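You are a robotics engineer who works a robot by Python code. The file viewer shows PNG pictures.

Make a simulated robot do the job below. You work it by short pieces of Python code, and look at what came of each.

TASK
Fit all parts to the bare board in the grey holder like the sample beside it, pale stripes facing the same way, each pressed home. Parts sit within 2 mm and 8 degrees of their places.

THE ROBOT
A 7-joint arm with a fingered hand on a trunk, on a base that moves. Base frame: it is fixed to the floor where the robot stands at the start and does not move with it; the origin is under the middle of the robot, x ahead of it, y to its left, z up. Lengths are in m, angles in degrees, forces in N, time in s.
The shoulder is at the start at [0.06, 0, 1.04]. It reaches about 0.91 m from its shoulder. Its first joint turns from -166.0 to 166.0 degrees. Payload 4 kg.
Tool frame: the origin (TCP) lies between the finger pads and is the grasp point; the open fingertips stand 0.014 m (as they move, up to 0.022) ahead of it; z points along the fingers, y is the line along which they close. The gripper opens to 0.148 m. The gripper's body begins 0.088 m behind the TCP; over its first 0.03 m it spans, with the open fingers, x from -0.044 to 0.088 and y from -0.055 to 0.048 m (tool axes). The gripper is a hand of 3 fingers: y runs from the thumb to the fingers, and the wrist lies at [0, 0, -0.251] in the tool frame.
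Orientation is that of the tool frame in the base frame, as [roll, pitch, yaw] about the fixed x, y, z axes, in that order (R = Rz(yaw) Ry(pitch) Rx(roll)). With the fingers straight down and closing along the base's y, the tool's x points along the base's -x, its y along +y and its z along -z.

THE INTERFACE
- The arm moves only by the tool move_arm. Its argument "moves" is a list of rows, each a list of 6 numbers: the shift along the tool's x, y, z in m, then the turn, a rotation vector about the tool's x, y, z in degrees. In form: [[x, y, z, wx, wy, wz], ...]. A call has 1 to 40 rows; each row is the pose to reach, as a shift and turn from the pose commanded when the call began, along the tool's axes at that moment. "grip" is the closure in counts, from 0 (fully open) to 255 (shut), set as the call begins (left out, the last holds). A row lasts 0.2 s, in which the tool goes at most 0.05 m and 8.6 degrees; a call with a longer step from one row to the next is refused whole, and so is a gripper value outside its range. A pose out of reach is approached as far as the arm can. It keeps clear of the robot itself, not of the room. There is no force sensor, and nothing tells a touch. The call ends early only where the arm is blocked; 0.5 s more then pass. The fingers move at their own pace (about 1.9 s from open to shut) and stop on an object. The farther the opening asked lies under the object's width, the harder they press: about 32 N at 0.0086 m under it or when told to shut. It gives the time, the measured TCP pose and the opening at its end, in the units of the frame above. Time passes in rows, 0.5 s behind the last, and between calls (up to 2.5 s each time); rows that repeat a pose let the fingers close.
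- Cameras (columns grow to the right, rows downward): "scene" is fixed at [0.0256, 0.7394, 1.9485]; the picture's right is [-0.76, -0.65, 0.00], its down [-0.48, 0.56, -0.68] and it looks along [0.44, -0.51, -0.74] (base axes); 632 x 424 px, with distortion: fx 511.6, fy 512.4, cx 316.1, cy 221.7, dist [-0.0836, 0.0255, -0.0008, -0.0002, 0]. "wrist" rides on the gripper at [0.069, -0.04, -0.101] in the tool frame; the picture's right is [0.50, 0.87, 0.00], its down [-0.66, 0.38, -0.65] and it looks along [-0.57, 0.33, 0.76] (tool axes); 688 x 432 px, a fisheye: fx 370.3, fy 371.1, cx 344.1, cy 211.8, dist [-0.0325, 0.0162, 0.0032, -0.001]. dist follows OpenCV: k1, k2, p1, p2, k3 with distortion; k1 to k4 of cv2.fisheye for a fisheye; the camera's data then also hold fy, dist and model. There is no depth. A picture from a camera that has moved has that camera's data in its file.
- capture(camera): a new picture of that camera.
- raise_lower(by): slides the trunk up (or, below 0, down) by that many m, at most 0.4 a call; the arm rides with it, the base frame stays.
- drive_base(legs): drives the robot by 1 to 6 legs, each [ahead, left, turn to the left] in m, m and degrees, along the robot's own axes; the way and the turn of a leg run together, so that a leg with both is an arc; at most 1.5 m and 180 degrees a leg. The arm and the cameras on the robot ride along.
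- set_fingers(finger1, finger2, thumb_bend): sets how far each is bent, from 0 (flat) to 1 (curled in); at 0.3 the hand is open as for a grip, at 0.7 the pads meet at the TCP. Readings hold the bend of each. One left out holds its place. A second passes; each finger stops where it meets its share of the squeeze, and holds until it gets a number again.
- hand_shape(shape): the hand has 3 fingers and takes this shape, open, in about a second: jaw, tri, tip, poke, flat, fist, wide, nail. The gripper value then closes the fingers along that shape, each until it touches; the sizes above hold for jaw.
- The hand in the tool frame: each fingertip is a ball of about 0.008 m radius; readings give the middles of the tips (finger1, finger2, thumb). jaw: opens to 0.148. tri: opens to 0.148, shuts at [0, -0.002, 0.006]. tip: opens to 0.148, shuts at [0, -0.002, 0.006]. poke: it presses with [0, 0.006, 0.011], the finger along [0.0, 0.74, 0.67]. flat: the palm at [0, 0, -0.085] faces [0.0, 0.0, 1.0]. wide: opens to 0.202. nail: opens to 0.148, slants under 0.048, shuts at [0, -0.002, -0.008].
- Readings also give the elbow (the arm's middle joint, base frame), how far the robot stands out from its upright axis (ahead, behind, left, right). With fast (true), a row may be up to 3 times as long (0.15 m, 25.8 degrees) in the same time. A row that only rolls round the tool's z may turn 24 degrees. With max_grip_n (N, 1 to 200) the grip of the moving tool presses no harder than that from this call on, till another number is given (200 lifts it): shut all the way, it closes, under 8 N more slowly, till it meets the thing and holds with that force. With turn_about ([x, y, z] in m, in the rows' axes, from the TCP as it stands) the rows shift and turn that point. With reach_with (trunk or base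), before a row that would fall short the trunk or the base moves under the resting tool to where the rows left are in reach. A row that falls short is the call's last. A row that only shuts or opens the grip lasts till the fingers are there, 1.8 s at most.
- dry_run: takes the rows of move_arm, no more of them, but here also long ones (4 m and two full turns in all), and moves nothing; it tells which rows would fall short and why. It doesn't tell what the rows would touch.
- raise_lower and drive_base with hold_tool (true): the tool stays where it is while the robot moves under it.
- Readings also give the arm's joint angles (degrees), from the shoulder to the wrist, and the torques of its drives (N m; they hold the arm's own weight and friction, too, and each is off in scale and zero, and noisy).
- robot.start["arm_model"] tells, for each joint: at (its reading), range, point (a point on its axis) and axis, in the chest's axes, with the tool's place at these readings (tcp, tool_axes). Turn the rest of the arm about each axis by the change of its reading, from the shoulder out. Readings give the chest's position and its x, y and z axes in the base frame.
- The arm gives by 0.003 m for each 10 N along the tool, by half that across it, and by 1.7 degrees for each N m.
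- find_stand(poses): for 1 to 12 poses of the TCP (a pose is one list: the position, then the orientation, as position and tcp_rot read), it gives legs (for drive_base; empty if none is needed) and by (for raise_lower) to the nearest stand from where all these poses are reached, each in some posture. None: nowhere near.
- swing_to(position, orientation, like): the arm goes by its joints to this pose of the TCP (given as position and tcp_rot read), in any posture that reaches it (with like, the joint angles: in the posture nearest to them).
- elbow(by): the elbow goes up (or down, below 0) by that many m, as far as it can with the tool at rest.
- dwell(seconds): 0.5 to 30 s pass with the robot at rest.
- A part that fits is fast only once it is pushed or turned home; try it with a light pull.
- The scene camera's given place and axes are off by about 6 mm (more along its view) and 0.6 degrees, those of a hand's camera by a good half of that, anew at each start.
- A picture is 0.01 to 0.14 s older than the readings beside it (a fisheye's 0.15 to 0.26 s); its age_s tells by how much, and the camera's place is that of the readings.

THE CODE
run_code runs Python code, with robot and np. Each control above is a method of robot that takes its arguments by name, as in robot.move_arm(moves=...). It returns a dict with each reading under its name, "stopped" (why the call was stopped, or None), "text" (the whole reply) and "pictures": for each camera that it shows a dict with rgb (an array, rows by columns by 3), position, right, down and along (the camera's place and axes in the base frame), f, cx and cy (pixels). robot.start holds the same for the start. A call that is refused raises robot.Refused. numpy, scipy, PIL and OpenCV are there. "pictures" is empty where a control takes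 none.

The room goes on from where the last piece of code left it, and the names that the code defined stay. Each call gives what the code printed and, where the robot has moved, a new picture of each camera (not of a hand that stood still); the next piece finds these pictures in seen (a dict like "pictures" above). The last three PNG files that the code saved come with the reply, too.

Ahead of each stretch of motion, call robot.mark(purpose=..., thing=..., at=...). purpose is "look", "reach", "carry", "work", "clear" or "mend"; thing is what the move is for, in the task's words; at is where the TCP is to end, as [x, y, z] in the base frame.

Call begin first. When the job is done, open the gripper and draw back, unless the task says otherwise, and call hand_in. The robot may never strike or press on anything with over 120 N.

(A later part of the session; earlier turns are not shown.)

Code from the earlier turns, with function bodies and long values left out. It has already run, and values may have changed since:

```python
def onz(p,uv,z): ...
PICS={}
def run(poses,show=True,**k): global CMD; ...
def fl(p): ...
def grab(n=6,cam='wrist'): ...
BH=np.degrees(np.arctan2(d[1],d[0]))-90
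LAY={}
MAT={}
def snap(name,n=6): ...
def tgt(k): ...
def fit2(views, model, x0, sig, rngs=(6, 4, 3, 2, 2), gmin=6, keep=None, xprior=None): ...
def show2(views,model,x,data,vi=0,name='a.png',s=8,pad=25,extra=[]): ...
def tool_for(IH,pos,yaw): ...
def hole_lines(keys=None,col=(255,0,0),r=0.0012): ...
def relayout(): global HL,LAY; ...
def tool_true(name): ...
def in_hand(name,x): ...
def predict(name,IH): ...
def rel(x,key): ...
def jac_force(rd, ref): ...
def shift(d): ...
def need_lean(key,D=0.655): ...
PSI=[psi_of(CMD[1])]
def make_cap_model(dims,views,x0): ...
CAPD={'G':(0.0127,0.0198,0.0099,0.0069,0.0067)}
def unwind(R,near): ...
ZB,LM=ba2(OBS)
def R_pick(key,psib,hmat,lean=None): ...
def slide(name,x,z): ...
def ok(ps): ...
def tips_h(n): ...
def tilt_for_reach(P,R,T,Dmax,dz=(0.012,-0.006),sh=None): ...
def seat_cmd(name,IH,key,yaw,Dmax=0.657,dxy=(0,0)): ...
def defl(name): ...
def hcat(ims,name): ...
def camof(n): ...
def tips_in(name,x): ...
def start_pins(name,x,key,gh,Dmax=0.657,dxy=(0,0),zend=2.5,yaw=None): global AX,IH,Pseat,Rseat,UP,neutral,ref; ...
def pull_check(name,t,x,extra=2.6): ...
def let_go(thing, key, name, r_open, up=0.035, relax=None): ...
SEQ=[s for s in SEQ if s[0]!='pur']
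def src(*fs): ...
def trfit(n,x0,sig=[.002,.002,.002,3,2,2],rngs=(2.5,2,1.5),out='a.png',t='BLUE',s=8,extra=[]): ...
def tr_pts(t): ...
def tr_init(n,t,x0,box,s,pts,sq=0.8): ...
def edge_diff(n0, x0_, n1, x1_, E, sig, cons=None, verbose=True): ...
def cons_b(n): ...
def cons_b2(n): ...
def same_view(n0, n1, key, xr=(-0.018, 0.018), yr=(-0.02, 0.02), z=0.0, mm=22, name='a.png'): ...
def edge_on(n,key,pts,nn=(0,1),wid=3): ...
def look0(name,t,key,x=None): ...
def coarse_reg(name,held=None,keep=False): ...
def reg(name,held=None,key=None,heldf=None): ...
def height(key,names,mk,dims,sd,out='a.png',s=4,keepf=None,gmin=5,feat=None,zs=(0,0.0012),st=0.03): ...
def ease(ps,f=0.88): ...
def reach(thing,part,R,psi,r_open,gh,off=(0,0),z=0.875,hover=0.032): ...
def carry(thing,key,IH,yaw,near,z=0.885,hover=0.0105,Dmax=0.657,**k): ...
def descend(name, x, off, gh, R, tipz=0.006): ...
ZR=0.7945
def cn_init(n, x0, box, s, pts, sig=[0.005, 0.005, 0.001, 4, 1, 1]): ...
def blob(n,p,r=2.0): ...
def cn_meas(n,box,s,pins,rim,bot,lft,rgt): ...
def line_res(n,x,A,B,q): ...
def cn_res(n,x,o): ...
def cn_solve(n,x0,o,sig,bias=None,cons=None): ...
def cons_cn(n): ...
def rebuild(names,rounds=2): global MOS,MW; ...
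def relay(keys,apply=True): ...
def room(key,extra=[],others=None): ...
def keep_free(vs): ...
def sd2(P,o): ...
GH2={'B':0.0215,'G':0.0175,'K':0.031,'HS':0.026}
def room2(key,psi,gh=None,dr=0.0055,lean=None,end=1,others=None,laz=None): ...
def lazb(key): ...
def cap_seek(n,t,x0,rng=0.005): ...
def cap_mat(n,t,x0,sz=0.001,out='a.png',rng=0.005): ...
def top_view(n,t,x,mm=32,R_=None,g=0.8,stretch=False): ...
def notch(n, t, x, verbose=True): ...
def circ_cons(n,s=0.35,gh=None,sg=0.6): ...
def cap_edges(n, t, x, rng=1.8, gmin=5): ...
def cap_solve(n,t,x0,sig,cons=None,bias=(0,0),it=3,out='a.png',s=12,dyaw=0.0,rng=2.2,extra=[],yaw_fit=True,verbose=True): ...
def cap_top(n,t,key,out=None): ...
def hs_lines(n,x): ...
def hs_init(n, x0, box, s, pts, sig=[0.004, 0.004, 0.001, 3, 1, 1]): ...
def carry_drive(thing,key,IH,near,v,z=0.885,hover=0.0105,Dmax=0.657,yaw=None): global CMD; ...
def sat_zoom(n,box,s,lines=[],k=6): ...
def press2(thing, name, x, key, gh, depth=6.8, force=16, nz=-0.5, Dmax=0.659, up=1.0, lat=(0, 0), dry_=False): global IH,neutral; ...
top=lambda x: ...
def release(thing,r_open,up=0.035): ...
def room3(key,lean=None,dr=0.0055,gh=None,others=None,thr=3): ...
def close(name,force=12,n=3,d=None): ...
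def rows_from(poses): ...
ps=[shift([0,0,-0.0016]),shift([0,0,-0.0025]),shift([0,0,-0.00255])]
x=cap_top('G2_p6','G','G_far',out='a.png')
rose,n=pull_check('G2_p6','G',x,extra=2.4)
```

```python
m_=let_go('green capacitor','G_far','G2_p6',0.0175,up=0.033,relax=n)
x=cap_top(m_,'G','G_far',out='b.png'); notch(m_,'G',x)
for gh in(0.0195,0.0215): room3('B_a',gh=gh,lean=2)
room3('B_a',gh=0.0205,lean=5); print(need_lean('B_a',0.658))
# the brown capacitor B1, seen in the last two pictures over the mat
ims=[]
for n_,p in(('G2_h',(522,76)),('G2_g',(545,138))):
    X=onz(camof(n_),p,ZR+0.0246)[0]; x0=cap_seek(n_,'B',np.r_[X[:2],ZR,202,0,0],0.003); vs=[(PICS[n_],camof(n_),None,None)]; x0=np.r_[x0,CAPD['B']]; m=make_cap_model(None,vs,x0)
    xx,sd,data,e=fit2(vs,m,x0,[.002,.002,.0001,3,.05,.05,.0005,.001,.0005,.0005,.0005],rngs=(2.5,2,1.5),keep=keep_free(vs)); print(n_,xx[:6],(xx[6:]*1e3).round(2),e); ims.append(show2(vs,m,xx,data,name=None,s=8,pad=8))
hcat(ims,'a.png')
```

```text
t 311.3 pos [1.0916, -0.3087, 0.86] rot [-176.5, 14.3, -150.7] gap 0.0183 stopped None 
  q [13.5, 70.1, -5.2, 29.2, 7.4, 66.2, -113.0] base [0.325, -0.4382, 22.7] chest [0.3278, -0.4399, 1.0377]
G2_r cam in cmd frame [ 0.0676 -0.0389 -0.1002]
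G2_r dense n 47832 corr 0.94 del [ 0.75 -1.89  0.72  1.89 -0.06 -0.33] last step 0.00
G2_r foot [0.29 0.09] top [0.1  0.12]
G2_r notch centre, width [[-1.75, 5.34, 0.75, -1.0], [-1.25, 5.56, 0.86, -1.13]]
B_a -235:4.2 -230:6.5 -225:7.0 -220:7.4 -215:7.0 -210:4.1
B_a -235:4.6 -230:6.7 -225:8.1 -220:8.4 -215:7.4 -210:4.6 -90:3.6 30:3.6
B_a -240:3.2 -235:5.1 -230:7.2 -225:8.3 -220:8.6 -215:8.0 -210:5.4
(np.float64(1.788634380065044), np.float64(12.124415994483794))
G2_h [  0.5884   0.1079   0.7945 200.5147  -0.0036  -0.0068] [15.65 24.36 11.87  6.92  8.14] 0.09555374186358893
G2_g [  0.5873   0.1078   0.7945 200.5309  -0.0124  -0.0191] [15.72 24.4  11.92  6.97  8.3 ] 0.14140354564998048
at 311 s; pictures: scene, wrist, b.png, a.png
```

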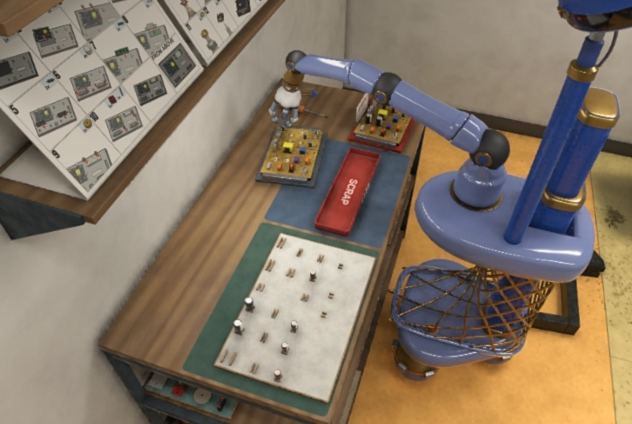

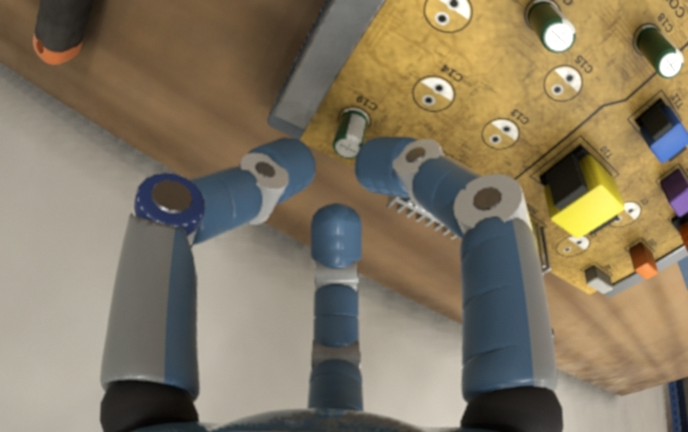

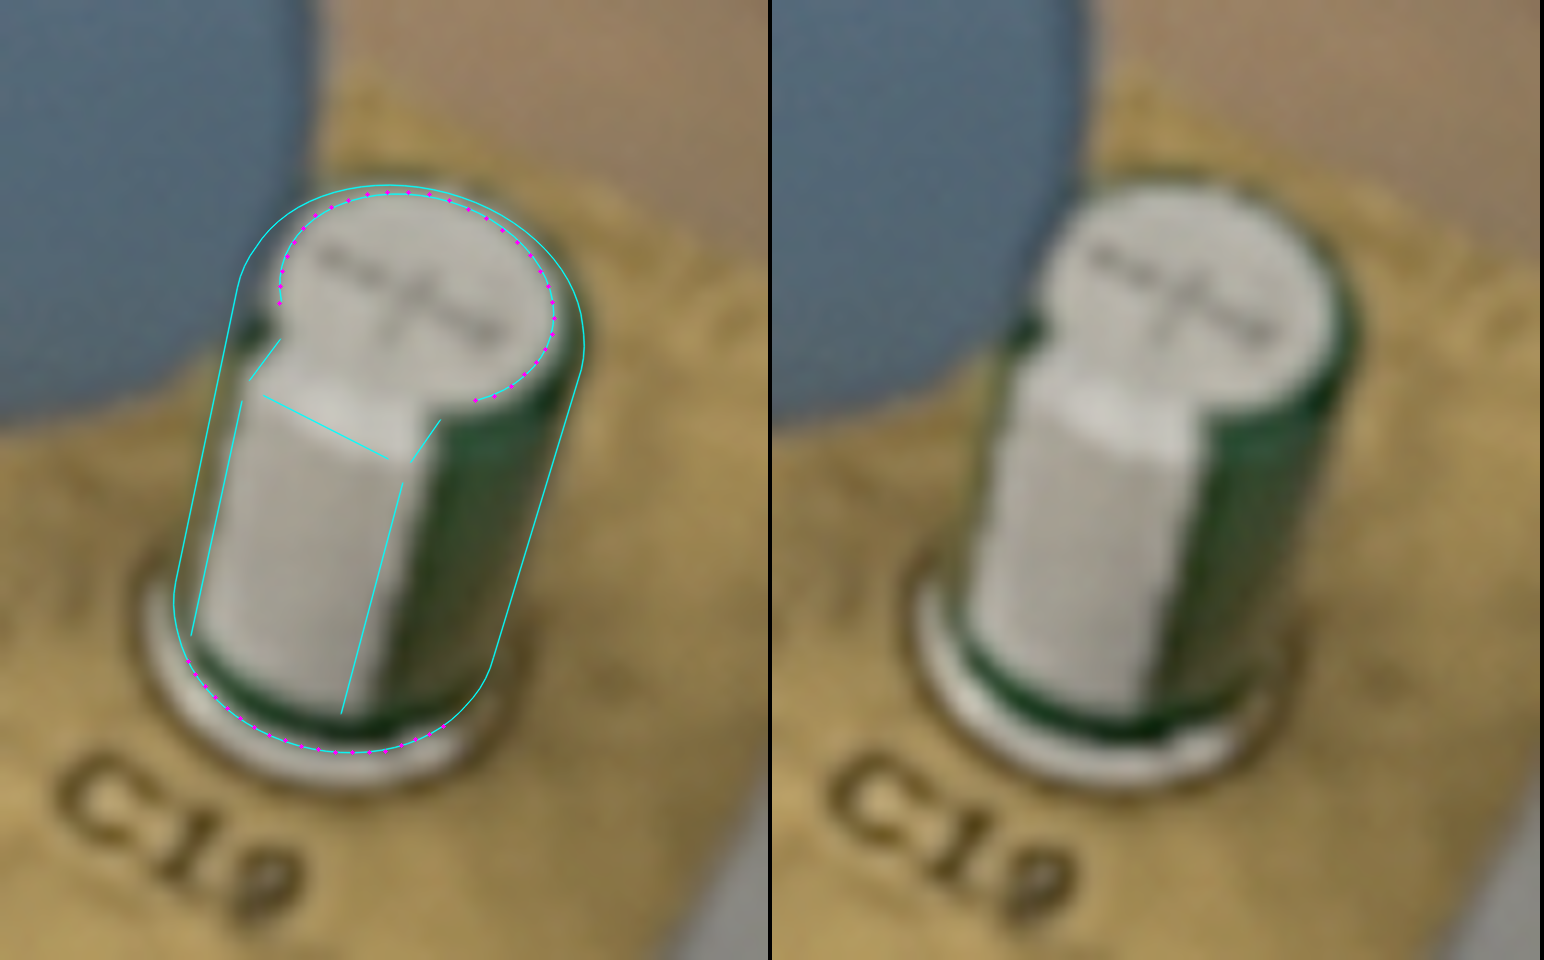

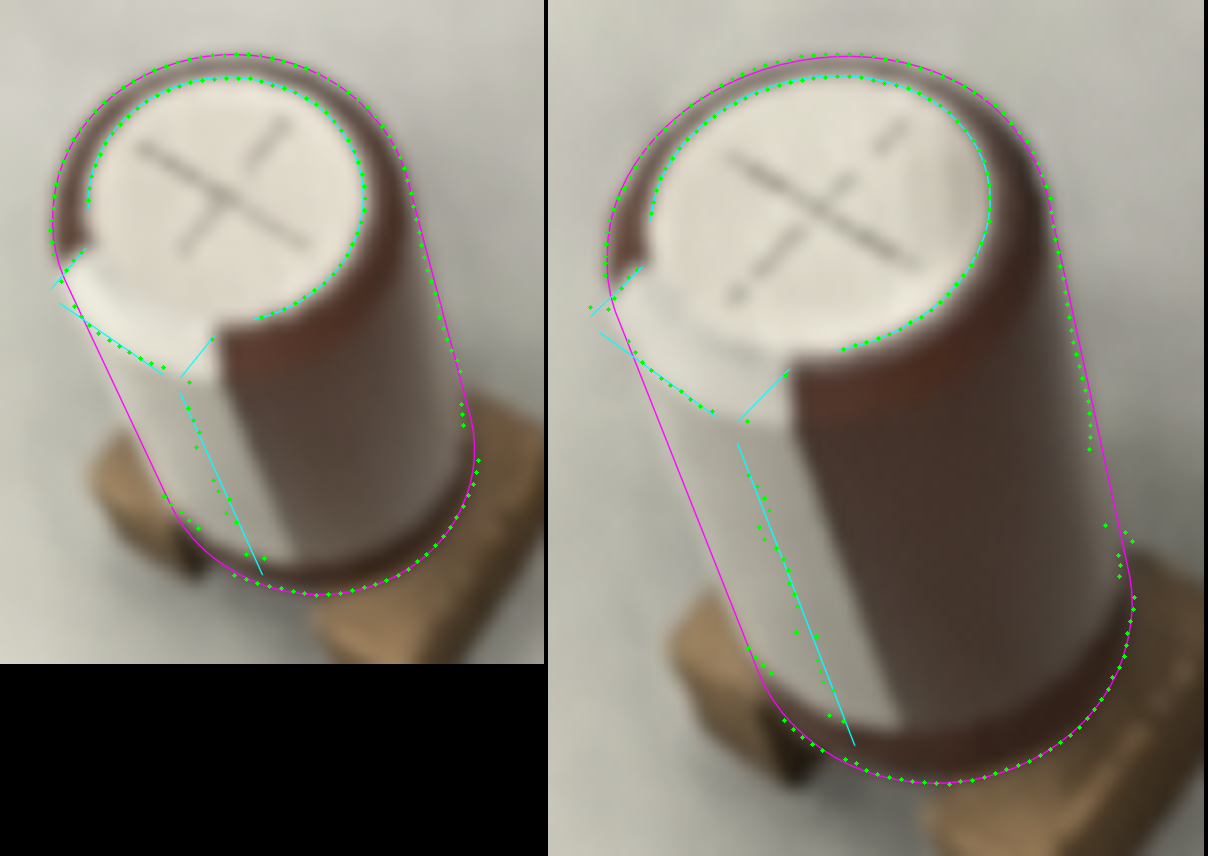

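```python
CAPD['B']=(0.0156,0.0244,0.0119,0.0069,0.0083); MAT['B1'][:2]=[0.588,0.108]
Rb=R_pick('B_a',-222,201.8,lean=4); psi=unwind(Rb,-20); print(psi)
w=reach('brown capacitor','B1',Rb,psi,0.022,0.0205,z=0.885,hover=0.03)
x0=cap_seek('B1_h','B',np.r_[MAT['B1'][:2],ZR-0.0005,201.8,0,0],0.005)
x=cap_solve('B1_h','B',x0,[.001,.001,.0007,0,.02,.02],out='a.png',yaw_fit=False); notch('B1_h','B',x)
```

```text
-20.250029890348753
t 315.4 pos [0.5889, 0.1082, 0.8505] rot [-178.2, -3.7, 159.7] gap 0.0265 stopped None 
  q [-53.0, 49.0, -15.0, 73.0, 16.8, 62.2, -12.5] base [0.325, -0.4382, 22.7] chest [0.3277, -0.4371, 1.0377]
B1_h cam in cmd frame [ 0.0699 -0.0391 -0.0993]
B1_h [  0.5849   0.1086   0.7962 201.8     -0.0008   0.0033] sd [0.27 0.05 0.59] [0. 0.] edges (n, bias, sd) [(30, -0.1, 0.13), (18, 0.12, 0.31)] in tool [-1.3  0.4 53.4]
tips in part [[4.1, -20.2, 48.2], [-23.4, 5.6, 45.2], [13.5, 17.4, 47.9]]
B1_h notch centre, width [[0.25, 6.2, 1.12, -1.47], [-0.25, 6.49, 1.44, -1.56]]
at 315 s; pictures: scene, wrist, a.png
```

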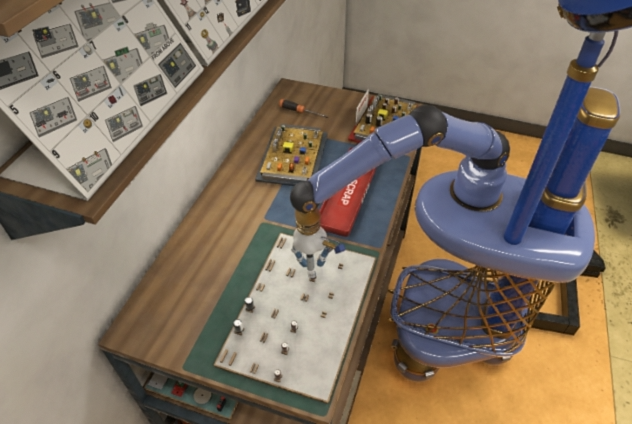

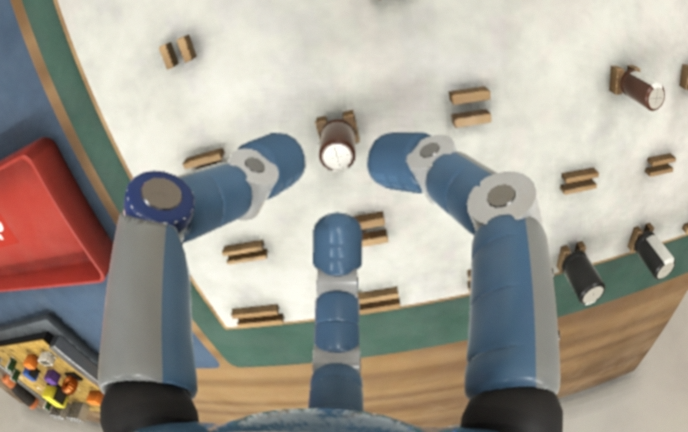

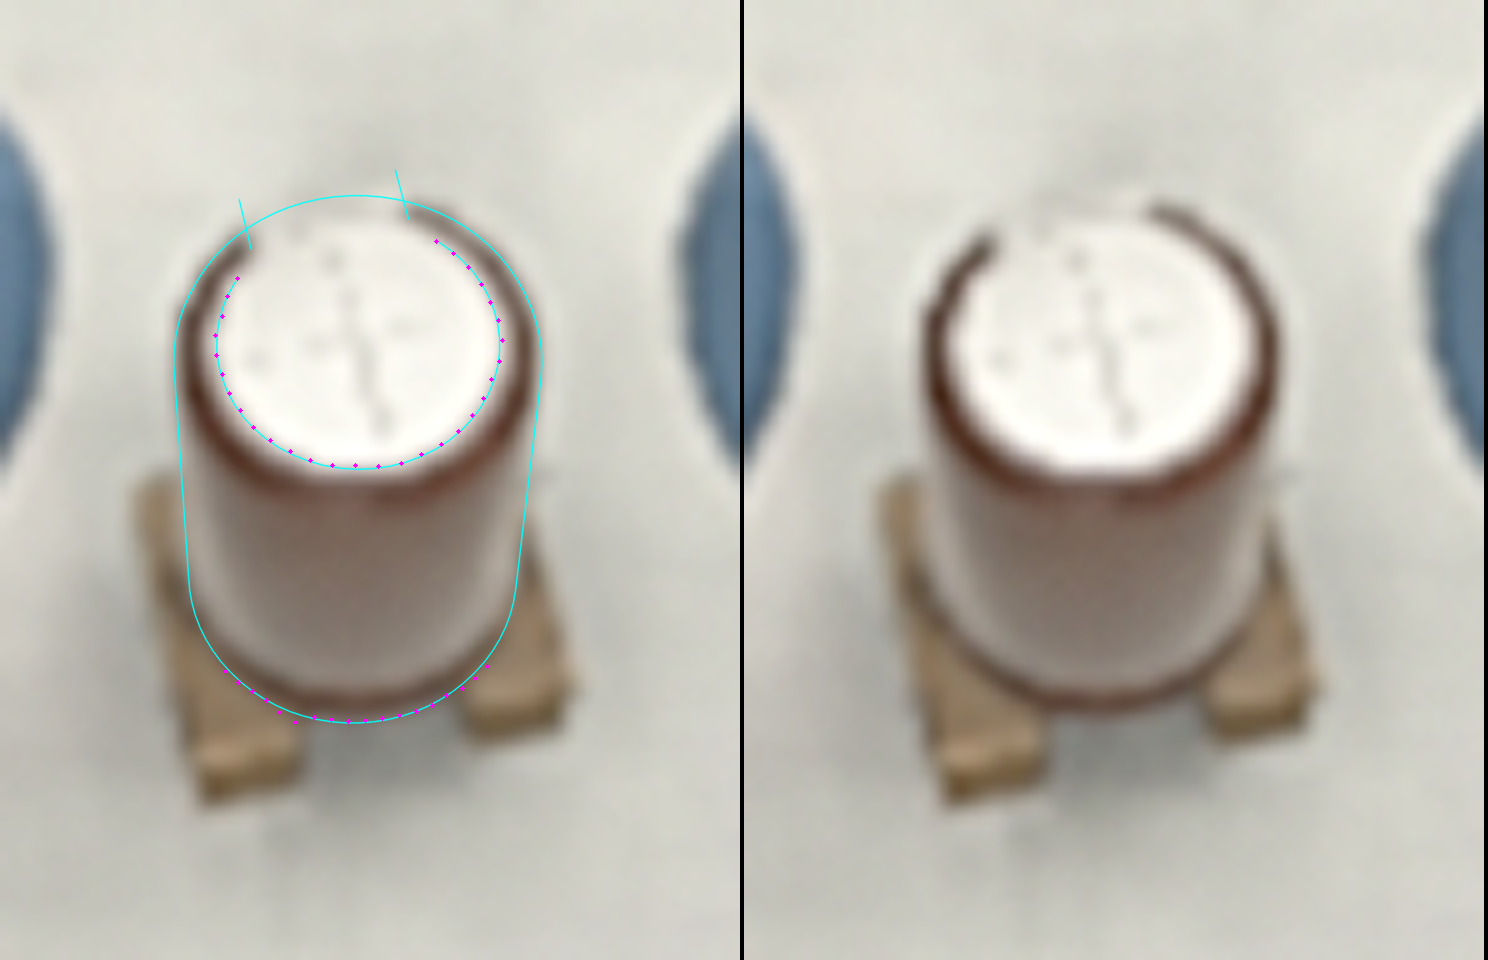

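```python
xh=slide('B1_h',x,0.7943)
descend('B1_h',xh,(0,0),0.0205,Rb,tipz=0.0057)
x0=cap_seek('B1_g','B',xh,0.003); xg=cap_solve('B1_g','B',x0,[.001,.001,.003,0,.02,.02],out='a.png',yaw_fit=False); notch('B1_g','B',xg)
xg2=cap_solve('B1_g','B',slide('B1_g',xg,0.7943),[.001,.001,1e-6,0,2,2],out=None,yaw_fit=False)
```

```text
correction mm [ -1.2  -0.3 -29.1]
B1_g cam in cmd frame [ 0.0694 -0.0387 -0.0999]
B1_g [  0.5854   0.108    0.7959 201.8     -0.0007   0.0047] sd [0.22 0.04 0.38] [0. 0.] edges (n, bias, sd) [(30, -0.05, 0.15), (19, 0.11, 0.21)] in tool [-0.7 -0.4 25.1]
tips in part [[5.1, -21.0, 19.9], [-22.4, 4.8, 16.9], [14.4, 16.6, 19.6]]
B1_g notch centre, width [[0.0, 6.64, 1.81, -2.01], [-0.25, 6.9, 1.8, -2.0]]
B1_g [  0.5861   0.1081   0.7943 201.8     -0.004    0.6469] sd [0.06 0.1  0.  ] [0.3 0.2] edges (n, bias, sd) [(30, 0.17, 0.18), (19, 0.1, 0.22)] in tool [-1.4 -0.1 26.6]
tips in part [[6.0, -21.3, 21.3], [-21.5, 4.5, 18.7], [15.3, 16.3, 21.1]]
at 317 s; pictures: scene, wrist, a.png
```

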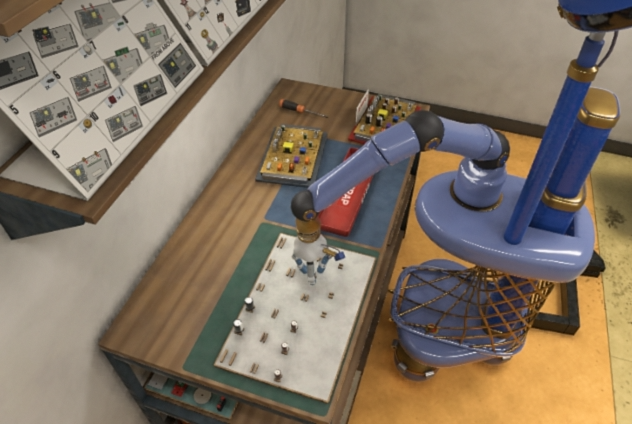

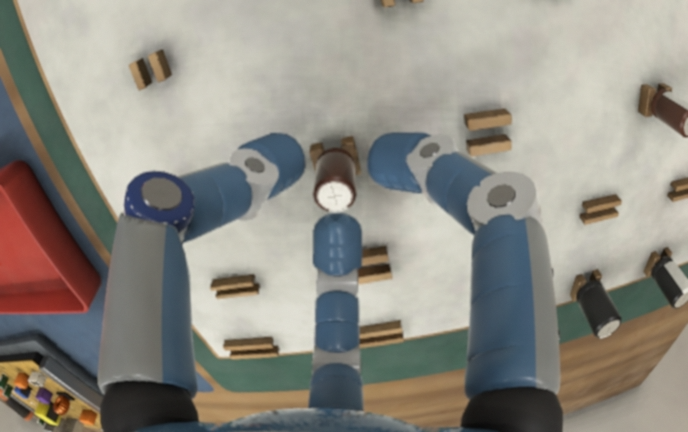

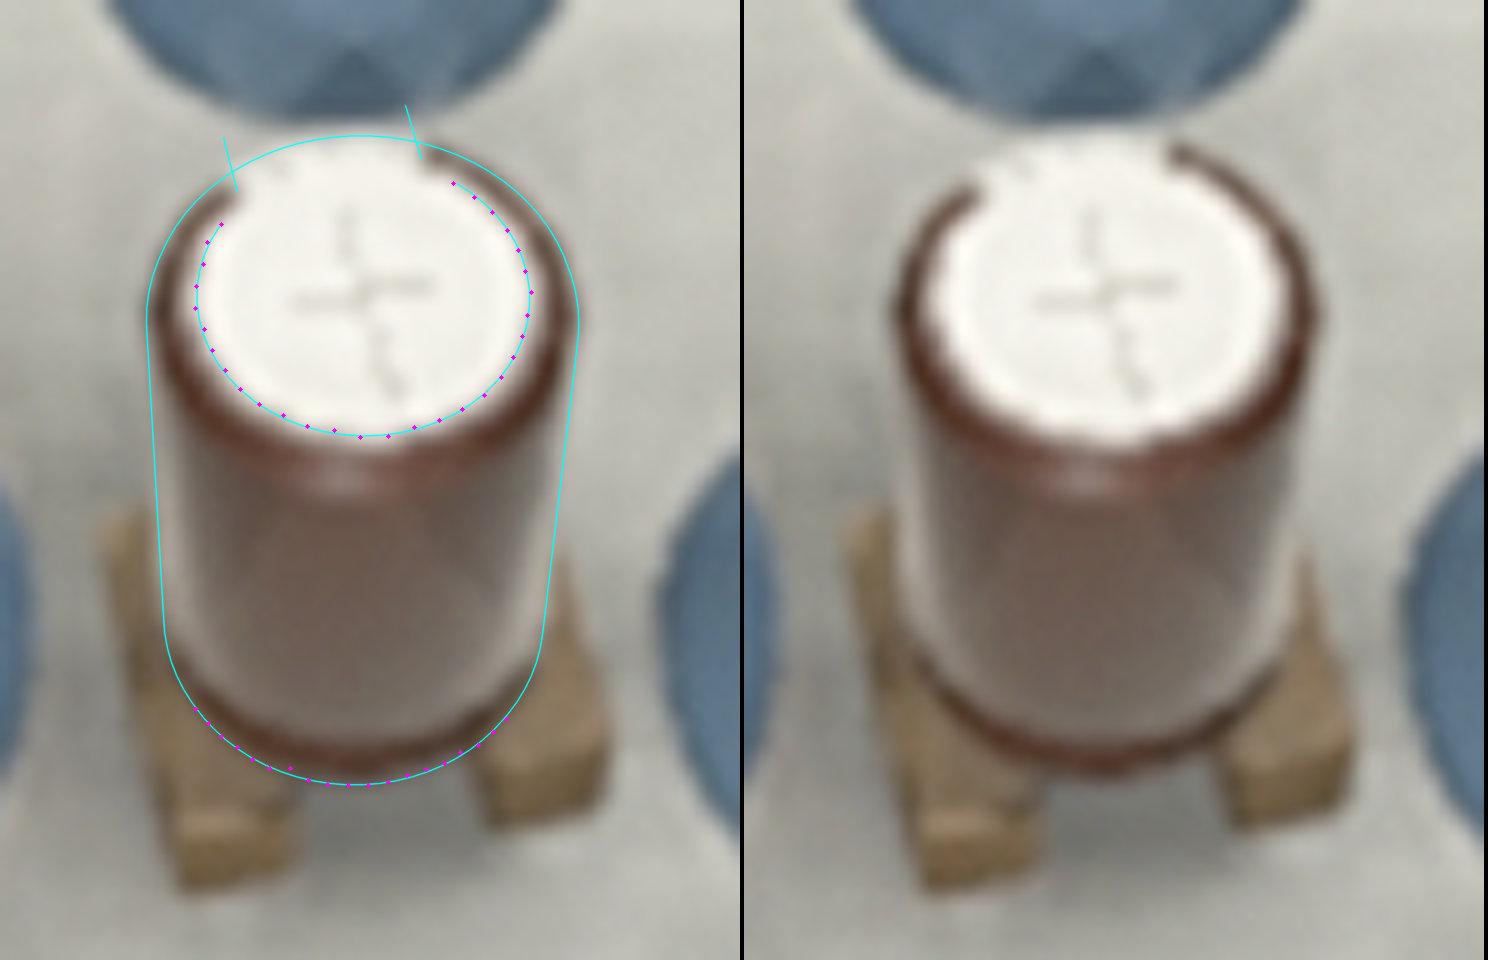

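```python
print(xg,xg2,PSI,CAPD, GH2)
tips_in('B1_g',xg2)
close('B1_c',force=12)
xc=cap_solve('B1_c','B',cap_seek('B1_c','B',xg2,0.002),[.002,.002,.0007,0,3,3],cons=circ_cons('B1_c',0.35))
```

```text
[  0.5854   0.108    0.7959 201.8     -0.0007   0.0047] [  0.5861   0.1081   0.7943 201.8     -0.004    0.6469] [np.float64(-20.250029890348753)] {'G': (0.0123, 0.0197, 0.0096, 0.0062, 0.0068), 'B': (0.0156, 0.0244, 0.0119, 0.0069, 0.0083)} {'B': 0.0215, 'G': 0.0175, 'K': 0.031, 'HS': 0.026}
tips in part [[6.0, -21.3, 21.3], [-21.5, 4.5, 18.7], [15.3, 16.3, 21.1]]
t 318.1 pos [0.5883, 0.1085, 0.8218] rot [-178.2, -3.7, 159.6] gap 0.01 stopped None 
  q [-52.8, 51.3, -14.3, 73.9, 17.2, 58.8, -12.8] base [0.325, -0.4382, 22.7] chest [0.3276, -0.4372, 1.0377]
B1_c cam in cmd frame [ 0.0694 -0.0387 -0.0998]
[[0.0123, 0.0067, 0.0053], [-0.0122, 0.0071, 0.0057], [-0.0001, -0.013, 0.0058]]
B1_c notch centre, width [[-0.25, 6.5, 1.4, -1.6], [0.0, 6.75, 1.61, -1.89]]
B1_c [  0.5854   0.1094   0.7951 196.425   -0.8546   2.0671] sd [0.22 0.13 0.44] [0.3 0.3] edges (n, bias, sd) [(30, 0.14, 0.14), (15, -0.03, 0.18)] in tool [-0.3  0.9 25.7]
tips in part [[5.9, -11.8, 20.8], [-13.9, 2.5, 19.5], [7.8, 11.4, 20.0]]
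at 318 s; pictures: scene, wrist, a.png
```

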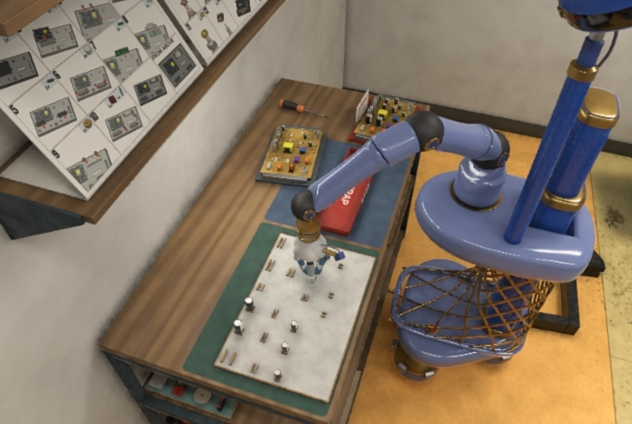

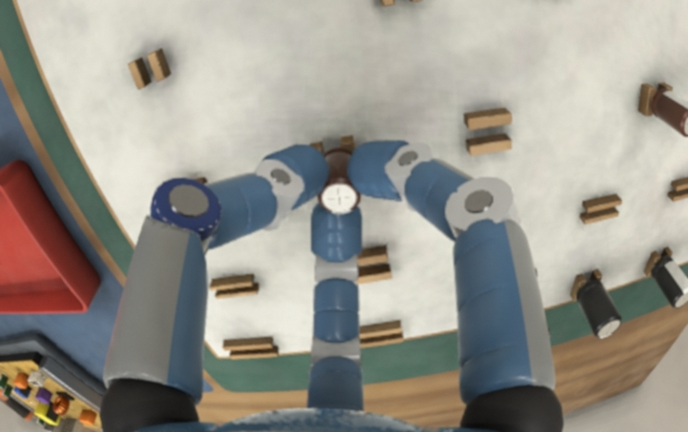

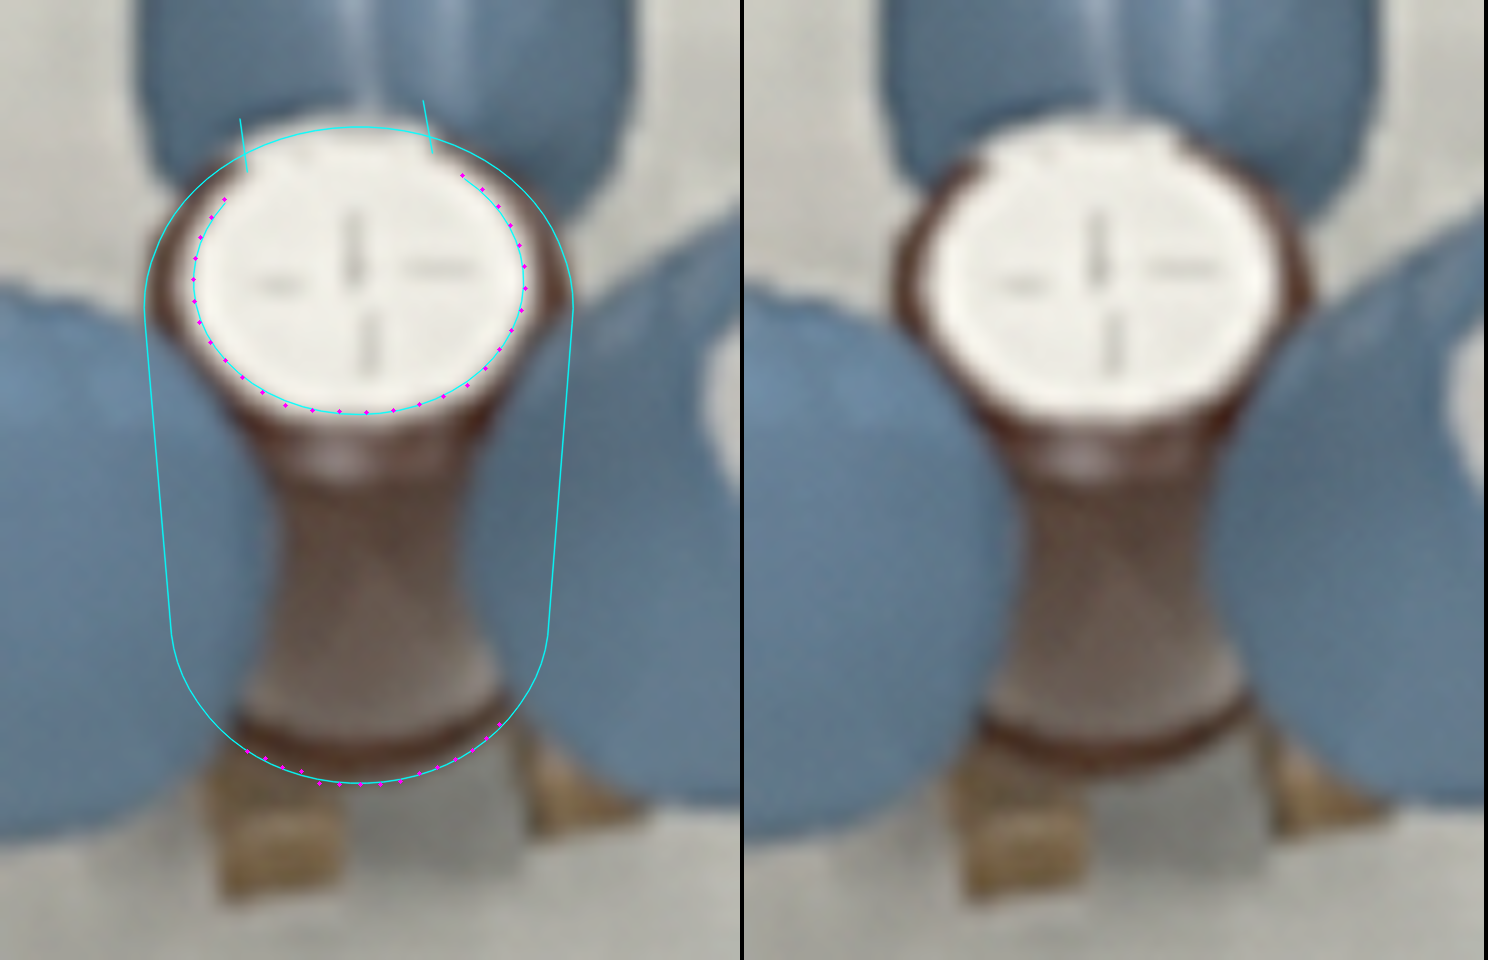

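```python
for n_ in ['B1_h','B1_g']:
    x_=cap_solve(n_,'B',cap_seek(n_,'B',xg2,0.002),[.002,.002,.0007,0,.5,.5],out=None)
print(SEQ)
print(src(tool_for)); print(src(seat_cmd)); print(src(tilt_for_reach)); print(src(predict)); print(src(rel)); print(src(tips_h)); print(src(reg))
print({k:v for k,v in HL.items() if k[0] in('B_a','B_b','B_c','B_d','K_near','K_far')}); print({k:LAY[k] for k in('B_a','B_b','B_c','B_d','K_near','K_far')})
```

```text
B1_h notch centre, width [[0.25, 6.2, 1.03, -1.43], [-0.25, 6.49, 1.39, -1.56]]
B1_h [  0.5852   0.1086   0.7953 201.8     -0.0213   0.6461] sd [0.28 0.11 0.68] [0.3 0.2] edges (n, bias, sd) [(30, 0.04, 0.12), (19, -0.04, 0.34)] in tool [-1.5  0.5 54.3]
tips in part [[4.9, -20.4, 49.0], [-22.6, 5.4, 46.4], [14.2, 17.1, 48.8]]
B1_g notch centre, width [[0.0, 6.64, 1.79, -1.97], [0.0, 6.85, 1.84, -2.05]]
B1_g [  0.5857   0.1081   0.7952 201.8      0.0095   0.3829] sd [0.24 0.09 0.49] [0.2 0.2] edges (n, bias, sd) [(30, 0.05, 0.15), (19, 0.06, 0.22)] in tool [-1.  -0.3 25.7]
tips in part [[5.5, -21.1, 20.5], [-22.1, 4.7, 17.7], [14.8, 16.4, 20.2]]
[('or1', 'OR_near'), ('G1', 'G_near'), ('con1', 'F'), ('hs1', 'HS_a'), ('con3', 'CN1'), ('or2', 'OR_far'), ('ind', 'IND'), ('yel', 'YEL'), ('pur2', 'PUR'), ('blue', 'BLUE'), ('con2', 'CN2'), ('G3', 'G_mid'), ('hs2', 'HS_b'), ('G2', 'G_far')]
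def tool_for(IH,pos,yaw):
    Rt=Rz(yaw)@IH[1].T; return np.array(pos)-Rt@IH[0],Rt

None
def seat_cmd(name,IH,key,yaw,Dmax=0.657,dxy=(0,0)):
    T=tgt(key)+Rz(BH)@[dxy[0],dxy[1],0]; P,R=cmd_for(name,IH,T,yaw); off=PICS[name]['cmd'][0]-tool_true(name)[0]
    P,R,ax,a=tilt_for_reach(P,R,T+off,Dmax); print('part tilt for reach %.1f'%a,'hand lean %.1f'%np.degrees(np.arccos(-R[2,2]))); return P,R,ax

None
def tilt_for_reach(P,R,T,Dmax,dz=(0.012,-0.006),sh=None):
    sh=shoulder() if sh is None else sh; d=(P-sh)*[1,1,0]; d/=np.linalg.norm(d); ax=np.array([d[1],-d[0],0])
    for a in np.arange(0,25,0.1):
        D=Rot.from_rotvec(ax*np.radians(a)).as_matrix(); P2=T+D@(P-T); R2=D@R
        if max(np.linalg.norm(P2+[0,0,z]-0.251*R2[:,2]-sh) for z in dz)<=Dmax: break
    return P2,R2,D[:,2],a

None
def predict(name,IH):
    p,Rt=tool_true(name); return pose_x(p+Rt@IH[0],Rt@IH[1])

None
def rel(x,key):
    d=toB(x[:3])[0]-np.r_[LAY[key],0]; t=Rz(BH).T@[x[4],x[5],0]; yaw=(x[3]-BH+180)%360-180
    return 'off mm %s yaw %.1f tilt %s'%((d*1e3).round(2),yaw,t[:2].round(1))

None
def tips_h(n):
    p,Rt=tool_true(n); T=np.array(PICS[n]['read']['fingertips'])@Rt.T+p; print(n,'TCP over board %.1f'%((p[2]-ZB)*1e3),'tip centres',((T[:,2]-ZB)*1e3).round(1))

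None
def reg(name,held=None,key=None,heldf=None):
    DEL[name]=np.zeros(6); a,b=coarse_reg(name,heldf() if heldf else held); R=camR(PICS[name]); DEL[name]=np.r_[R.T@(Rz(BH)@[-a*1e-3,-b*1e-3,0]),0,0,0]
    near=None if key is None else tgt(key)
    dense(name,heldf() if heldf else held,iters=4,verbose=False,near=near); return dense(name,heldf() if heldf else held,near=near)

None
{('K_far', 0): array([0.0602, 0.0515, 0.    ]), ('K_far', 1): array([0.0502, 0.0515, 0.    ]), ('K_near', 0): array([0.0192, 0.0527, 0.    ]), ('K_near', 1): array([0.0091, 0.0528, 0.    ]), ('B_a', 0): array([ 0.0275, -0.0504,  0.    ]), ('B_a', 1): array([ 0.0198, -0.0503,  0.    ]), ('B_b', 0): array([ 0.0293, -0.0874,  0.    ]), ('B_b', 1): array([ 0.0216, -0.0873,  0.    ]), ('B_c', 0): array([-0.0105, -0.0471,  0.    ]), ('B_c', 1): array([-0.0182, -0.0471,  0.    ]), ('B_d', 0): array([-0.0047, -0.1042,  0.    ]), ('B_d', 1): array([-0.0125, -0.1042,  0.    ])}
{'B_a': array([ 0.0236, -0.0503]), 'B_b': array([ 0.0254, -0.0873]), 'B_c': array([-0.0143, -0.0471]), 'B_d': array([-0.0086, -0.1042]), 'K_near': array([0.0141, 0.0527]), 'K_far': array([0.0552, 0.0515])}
at 318 s; pictures: none, as the robot has not moved
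```

```python
xc=slide('B1_c',xc,0.7948); IH=in_hand('B1_c',xc); SEQ.append(('B1','B_a'))
carry('brown capacitor','B_a',IH,BH,-191,z=0.885,Dmax=0.658)
x0=look0('B1_1','B','B_a')
x1=cap_solve('B1_1','B',x0,[.001,.001,.0004,0,2,2],cons=circ_cons('B1_1',0.5),extra=hole_lines(['B_a'])); print(rel(x1,'B_a'))
```

```text
tilt 1.2000000000000002 lean 3.3
t 323.9 pos [1.0323, -0.276, 0.8445] rot [-179.2, -3.2, -5.7] gap 0.0104 stopped None 
  q [-1.7, 73.6, -47.4, 33.6, 45.8, 79.6, 95.7] base [0.325, -0.4382, 22.7] chest [0.3278, -0.4373, 1.0381]
B1_1 cam in cmd frame [ 0.0684 -0.0394 -0.101 ]
B1_1 dense n 46864 corr 0.91 del [-1.29 -0.86  1.19  2.7   5.47 -8.53] last step 0.00
pred off mm [-0.53  0.43  9.15] yaw 0.3 tilt [-0.3 -1.3]  tool-cmd mm [-0.38  0.32 -1.34] [[0.0123, 0.0067, 0.0053], [-0.0115, 0.0073, 0.0054], [-0.0001, -0.013, 0.0058]]
B1_1 notch centre, width [[-0.25, 6.79, 1.52, -1.53], [-0.25, 7.0, 1.66, -1.85]]
B1_1 [ 1.0341 -0.2762  0.8182 30.101   0.8383 -2.1505] sd [0.24 0.14 0.49] [0.3 0.3] edges (n, bias, sd) [(30, 0.1, 0.13), (17, 0.11, 0.27)] in tool [ 0.5  0.9 25.1]
tips in part [[6.0, -11.2, 20.1], [-13.8, 2.0, 19.5], [7.2, 12.0, 19.2]]
off mm [ 0.25 -0.06 10.16] yaw -1.2 tilt [-0.4 -2.3]
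at 324 s; pictures: scene, wrist, a.png
```

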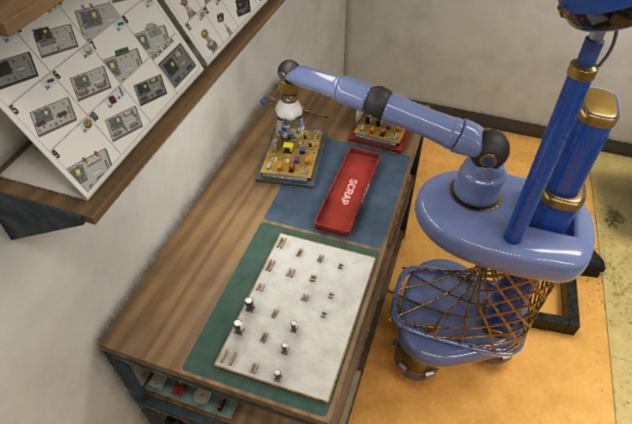

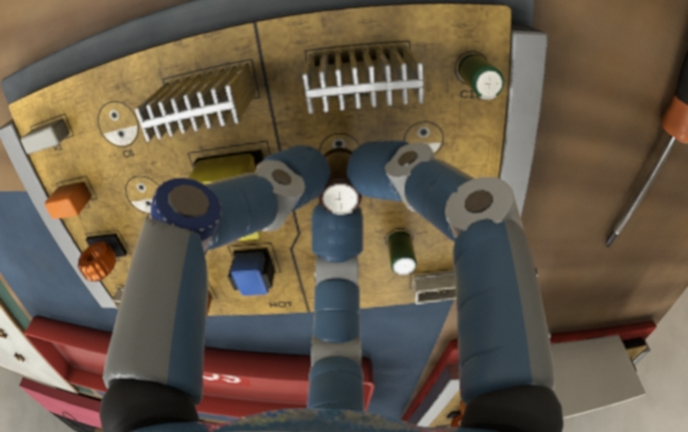

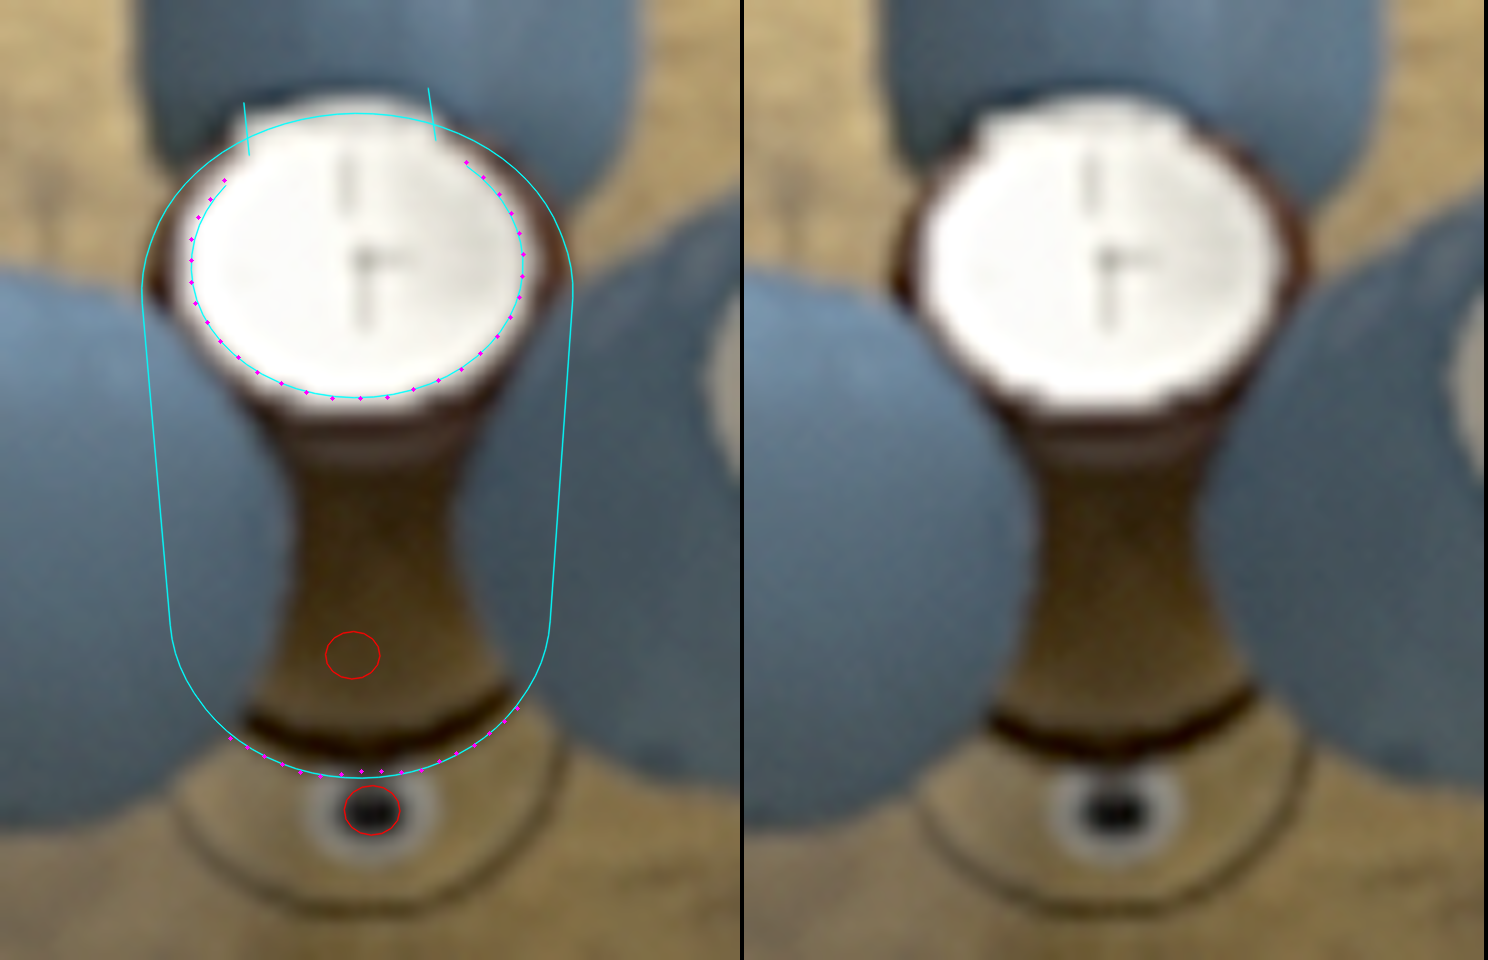

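```python
x1=slide('B1_1',x1,ZB+0.0096); print(rel(x1,'B_a'))
start_pins('B1_1',x1,'B_a',0.020,Dmax=0.659)
x0=look0('B1_2','B','B_a'); defl('B1_2')
x2=cap_solve('B1_2','B',x0,[.001,.001,.0004,0,2,2],cons=circ_cons('B1_2',0.5),extra=hole_lines(['B_a'])); print(rel(x2,'B_a'))
```

```text
off mm [-0.06 -0.02  9.6 ] yaw -1.2 tilt [-0.4 -2.3]
part tilt for reach 1.0 hand lean 2.1
t 324.9 pos [1.0324, -0.2753, 0.8387] rot [180.0, -2.5, -4.2] gap 0.0104 stopped None 
  q [-0.2, 75.7, -47.1, 28.9, 45.3, 81.6, 96.2] base [0.325, -0.4382, 22.7] chest [0.3274, -0.4374, 1.0382]
B1_2 cam in cmd frame [ 0.0675 -0.0398 -0.1027]
B1_2 dense n 45511 corr 0.89 del [-0.56 -0.27 -0.31  1.65  0.2  -0.9 ] last step 0.00
pred off mm [0.65 0.01 5.26] yaw -0.2 tilt [-0.5 -1.3]  tool-cmd mm [0.08 0.45 1.4 ] [[0.012, 0.0072, 0.0046], [-0.0115, 0.0073, 0.0054], [-0.0001, -0.013, 0.0058]]
defl [0.46 0.12 2.75] F [-1.   1.1 -3.4]
B1_2 TCP over board 30.9 tip centres [26.8 24.9 25.1]
B1_2 notch centre, width [[-0.25, 6.2, 1.49, -1.29], [0.5, 6.54, 1.6, -1.49]]
B1_2 [ 1.0346 -0.2757  0.8141 29.0415  0.2525 -0.9704] sd [0.25 0.14 0.5 ] [0.3 0.3] edges (n, bias, sd) [(30, 0.16, 0.17), (17, 0.01, 0.22)] in tool [ 0.5  0.8 24.8]
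tips in part [[5.7, -11.3, 20.6], [-14.0, 1.5, 19.1], [6.7, 12.2, 19.0]]
off mm [0.97 0.1  6.06] yaw -2.2 tilt [-0.3 -1. ]
at 325 s; pictures: scene, wrist, a.png
```

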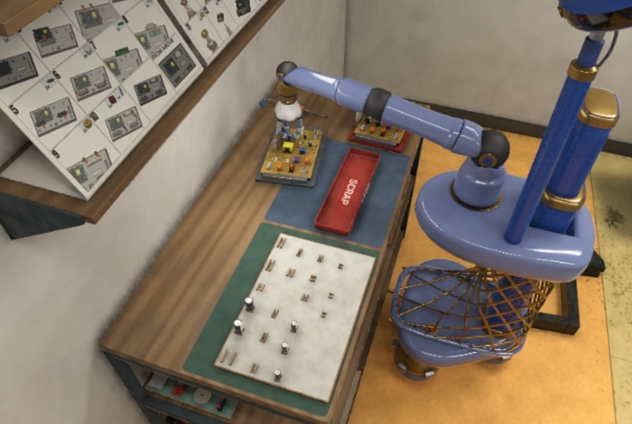

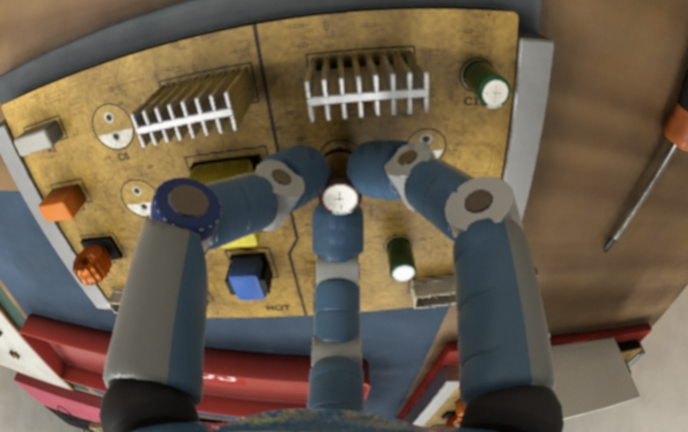

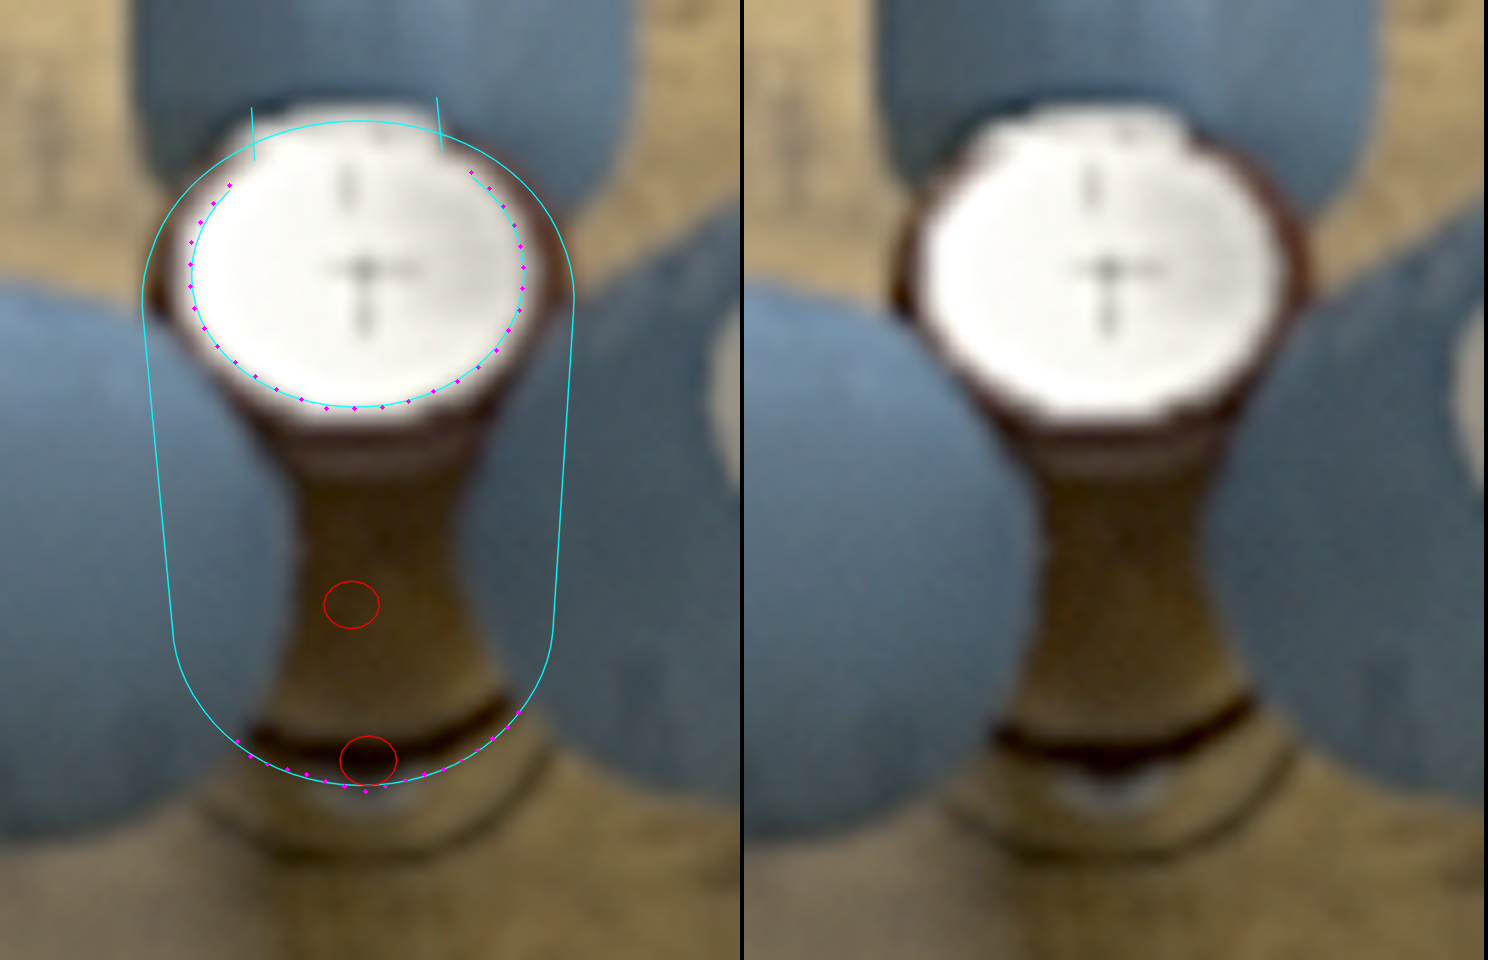

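```python
x0=look0('B1_2b','B','B_a'); defl('B1_2b')
x2=cap_solve('B1_2b','B',x0,[.001,.001,.0004,0,2,2],cons=circ_cons('B1_2b',0.5),extra=hole_lines(['B_a'])); print(rel(x2,'B_a'))
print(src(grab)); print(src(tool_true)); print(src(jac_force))
```

```text
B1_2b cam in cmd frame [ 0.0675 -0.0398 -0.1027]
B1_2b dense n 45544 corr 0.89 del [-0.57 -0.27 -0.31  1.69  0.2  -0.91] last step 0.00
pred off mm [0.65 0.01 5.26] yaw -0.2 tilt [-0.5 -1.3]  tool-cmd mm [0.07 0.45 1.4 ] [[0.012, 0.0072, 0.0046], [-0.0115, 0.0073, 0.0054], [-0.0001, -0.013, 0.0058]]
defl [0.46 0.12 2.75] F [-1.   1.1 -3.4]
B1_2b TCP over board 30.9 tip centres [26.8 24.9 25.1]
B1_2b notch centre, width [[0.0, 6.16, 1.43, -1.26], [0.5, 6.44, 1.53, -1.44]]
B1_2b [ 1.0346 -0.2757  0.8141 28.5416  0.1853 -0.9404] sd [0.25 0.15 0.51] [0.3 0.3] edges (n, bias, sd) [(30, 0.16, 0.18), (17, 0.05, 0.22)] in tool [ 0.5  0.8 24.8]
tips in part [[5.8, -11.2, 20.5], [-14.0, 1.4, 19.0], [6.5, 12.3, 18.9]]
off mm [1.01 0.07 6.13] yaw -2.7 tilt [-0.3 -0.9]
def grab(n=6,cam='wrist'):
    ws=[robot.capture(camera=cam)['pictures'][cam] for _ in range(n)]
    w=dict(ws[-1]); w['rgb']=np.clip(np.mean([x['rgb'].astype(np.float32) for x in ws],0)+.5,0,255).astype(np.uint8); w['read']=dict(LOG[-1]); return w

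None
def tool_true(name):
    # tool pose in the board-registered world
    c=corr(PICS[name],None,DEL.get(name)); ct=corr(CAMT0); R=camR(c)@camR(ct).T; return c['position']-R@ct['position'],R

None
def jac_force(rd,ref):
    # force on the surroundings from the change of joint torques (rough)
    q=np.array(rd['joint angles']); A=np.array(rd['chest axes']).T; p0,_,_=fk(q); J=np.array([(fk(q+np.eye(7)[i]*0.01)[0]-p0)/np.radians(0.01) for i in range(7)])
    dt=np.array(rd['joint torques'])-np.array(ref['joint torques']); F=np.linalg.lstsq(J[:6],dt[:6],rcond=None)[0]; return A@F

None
at 325 s; pictures: a.png
```

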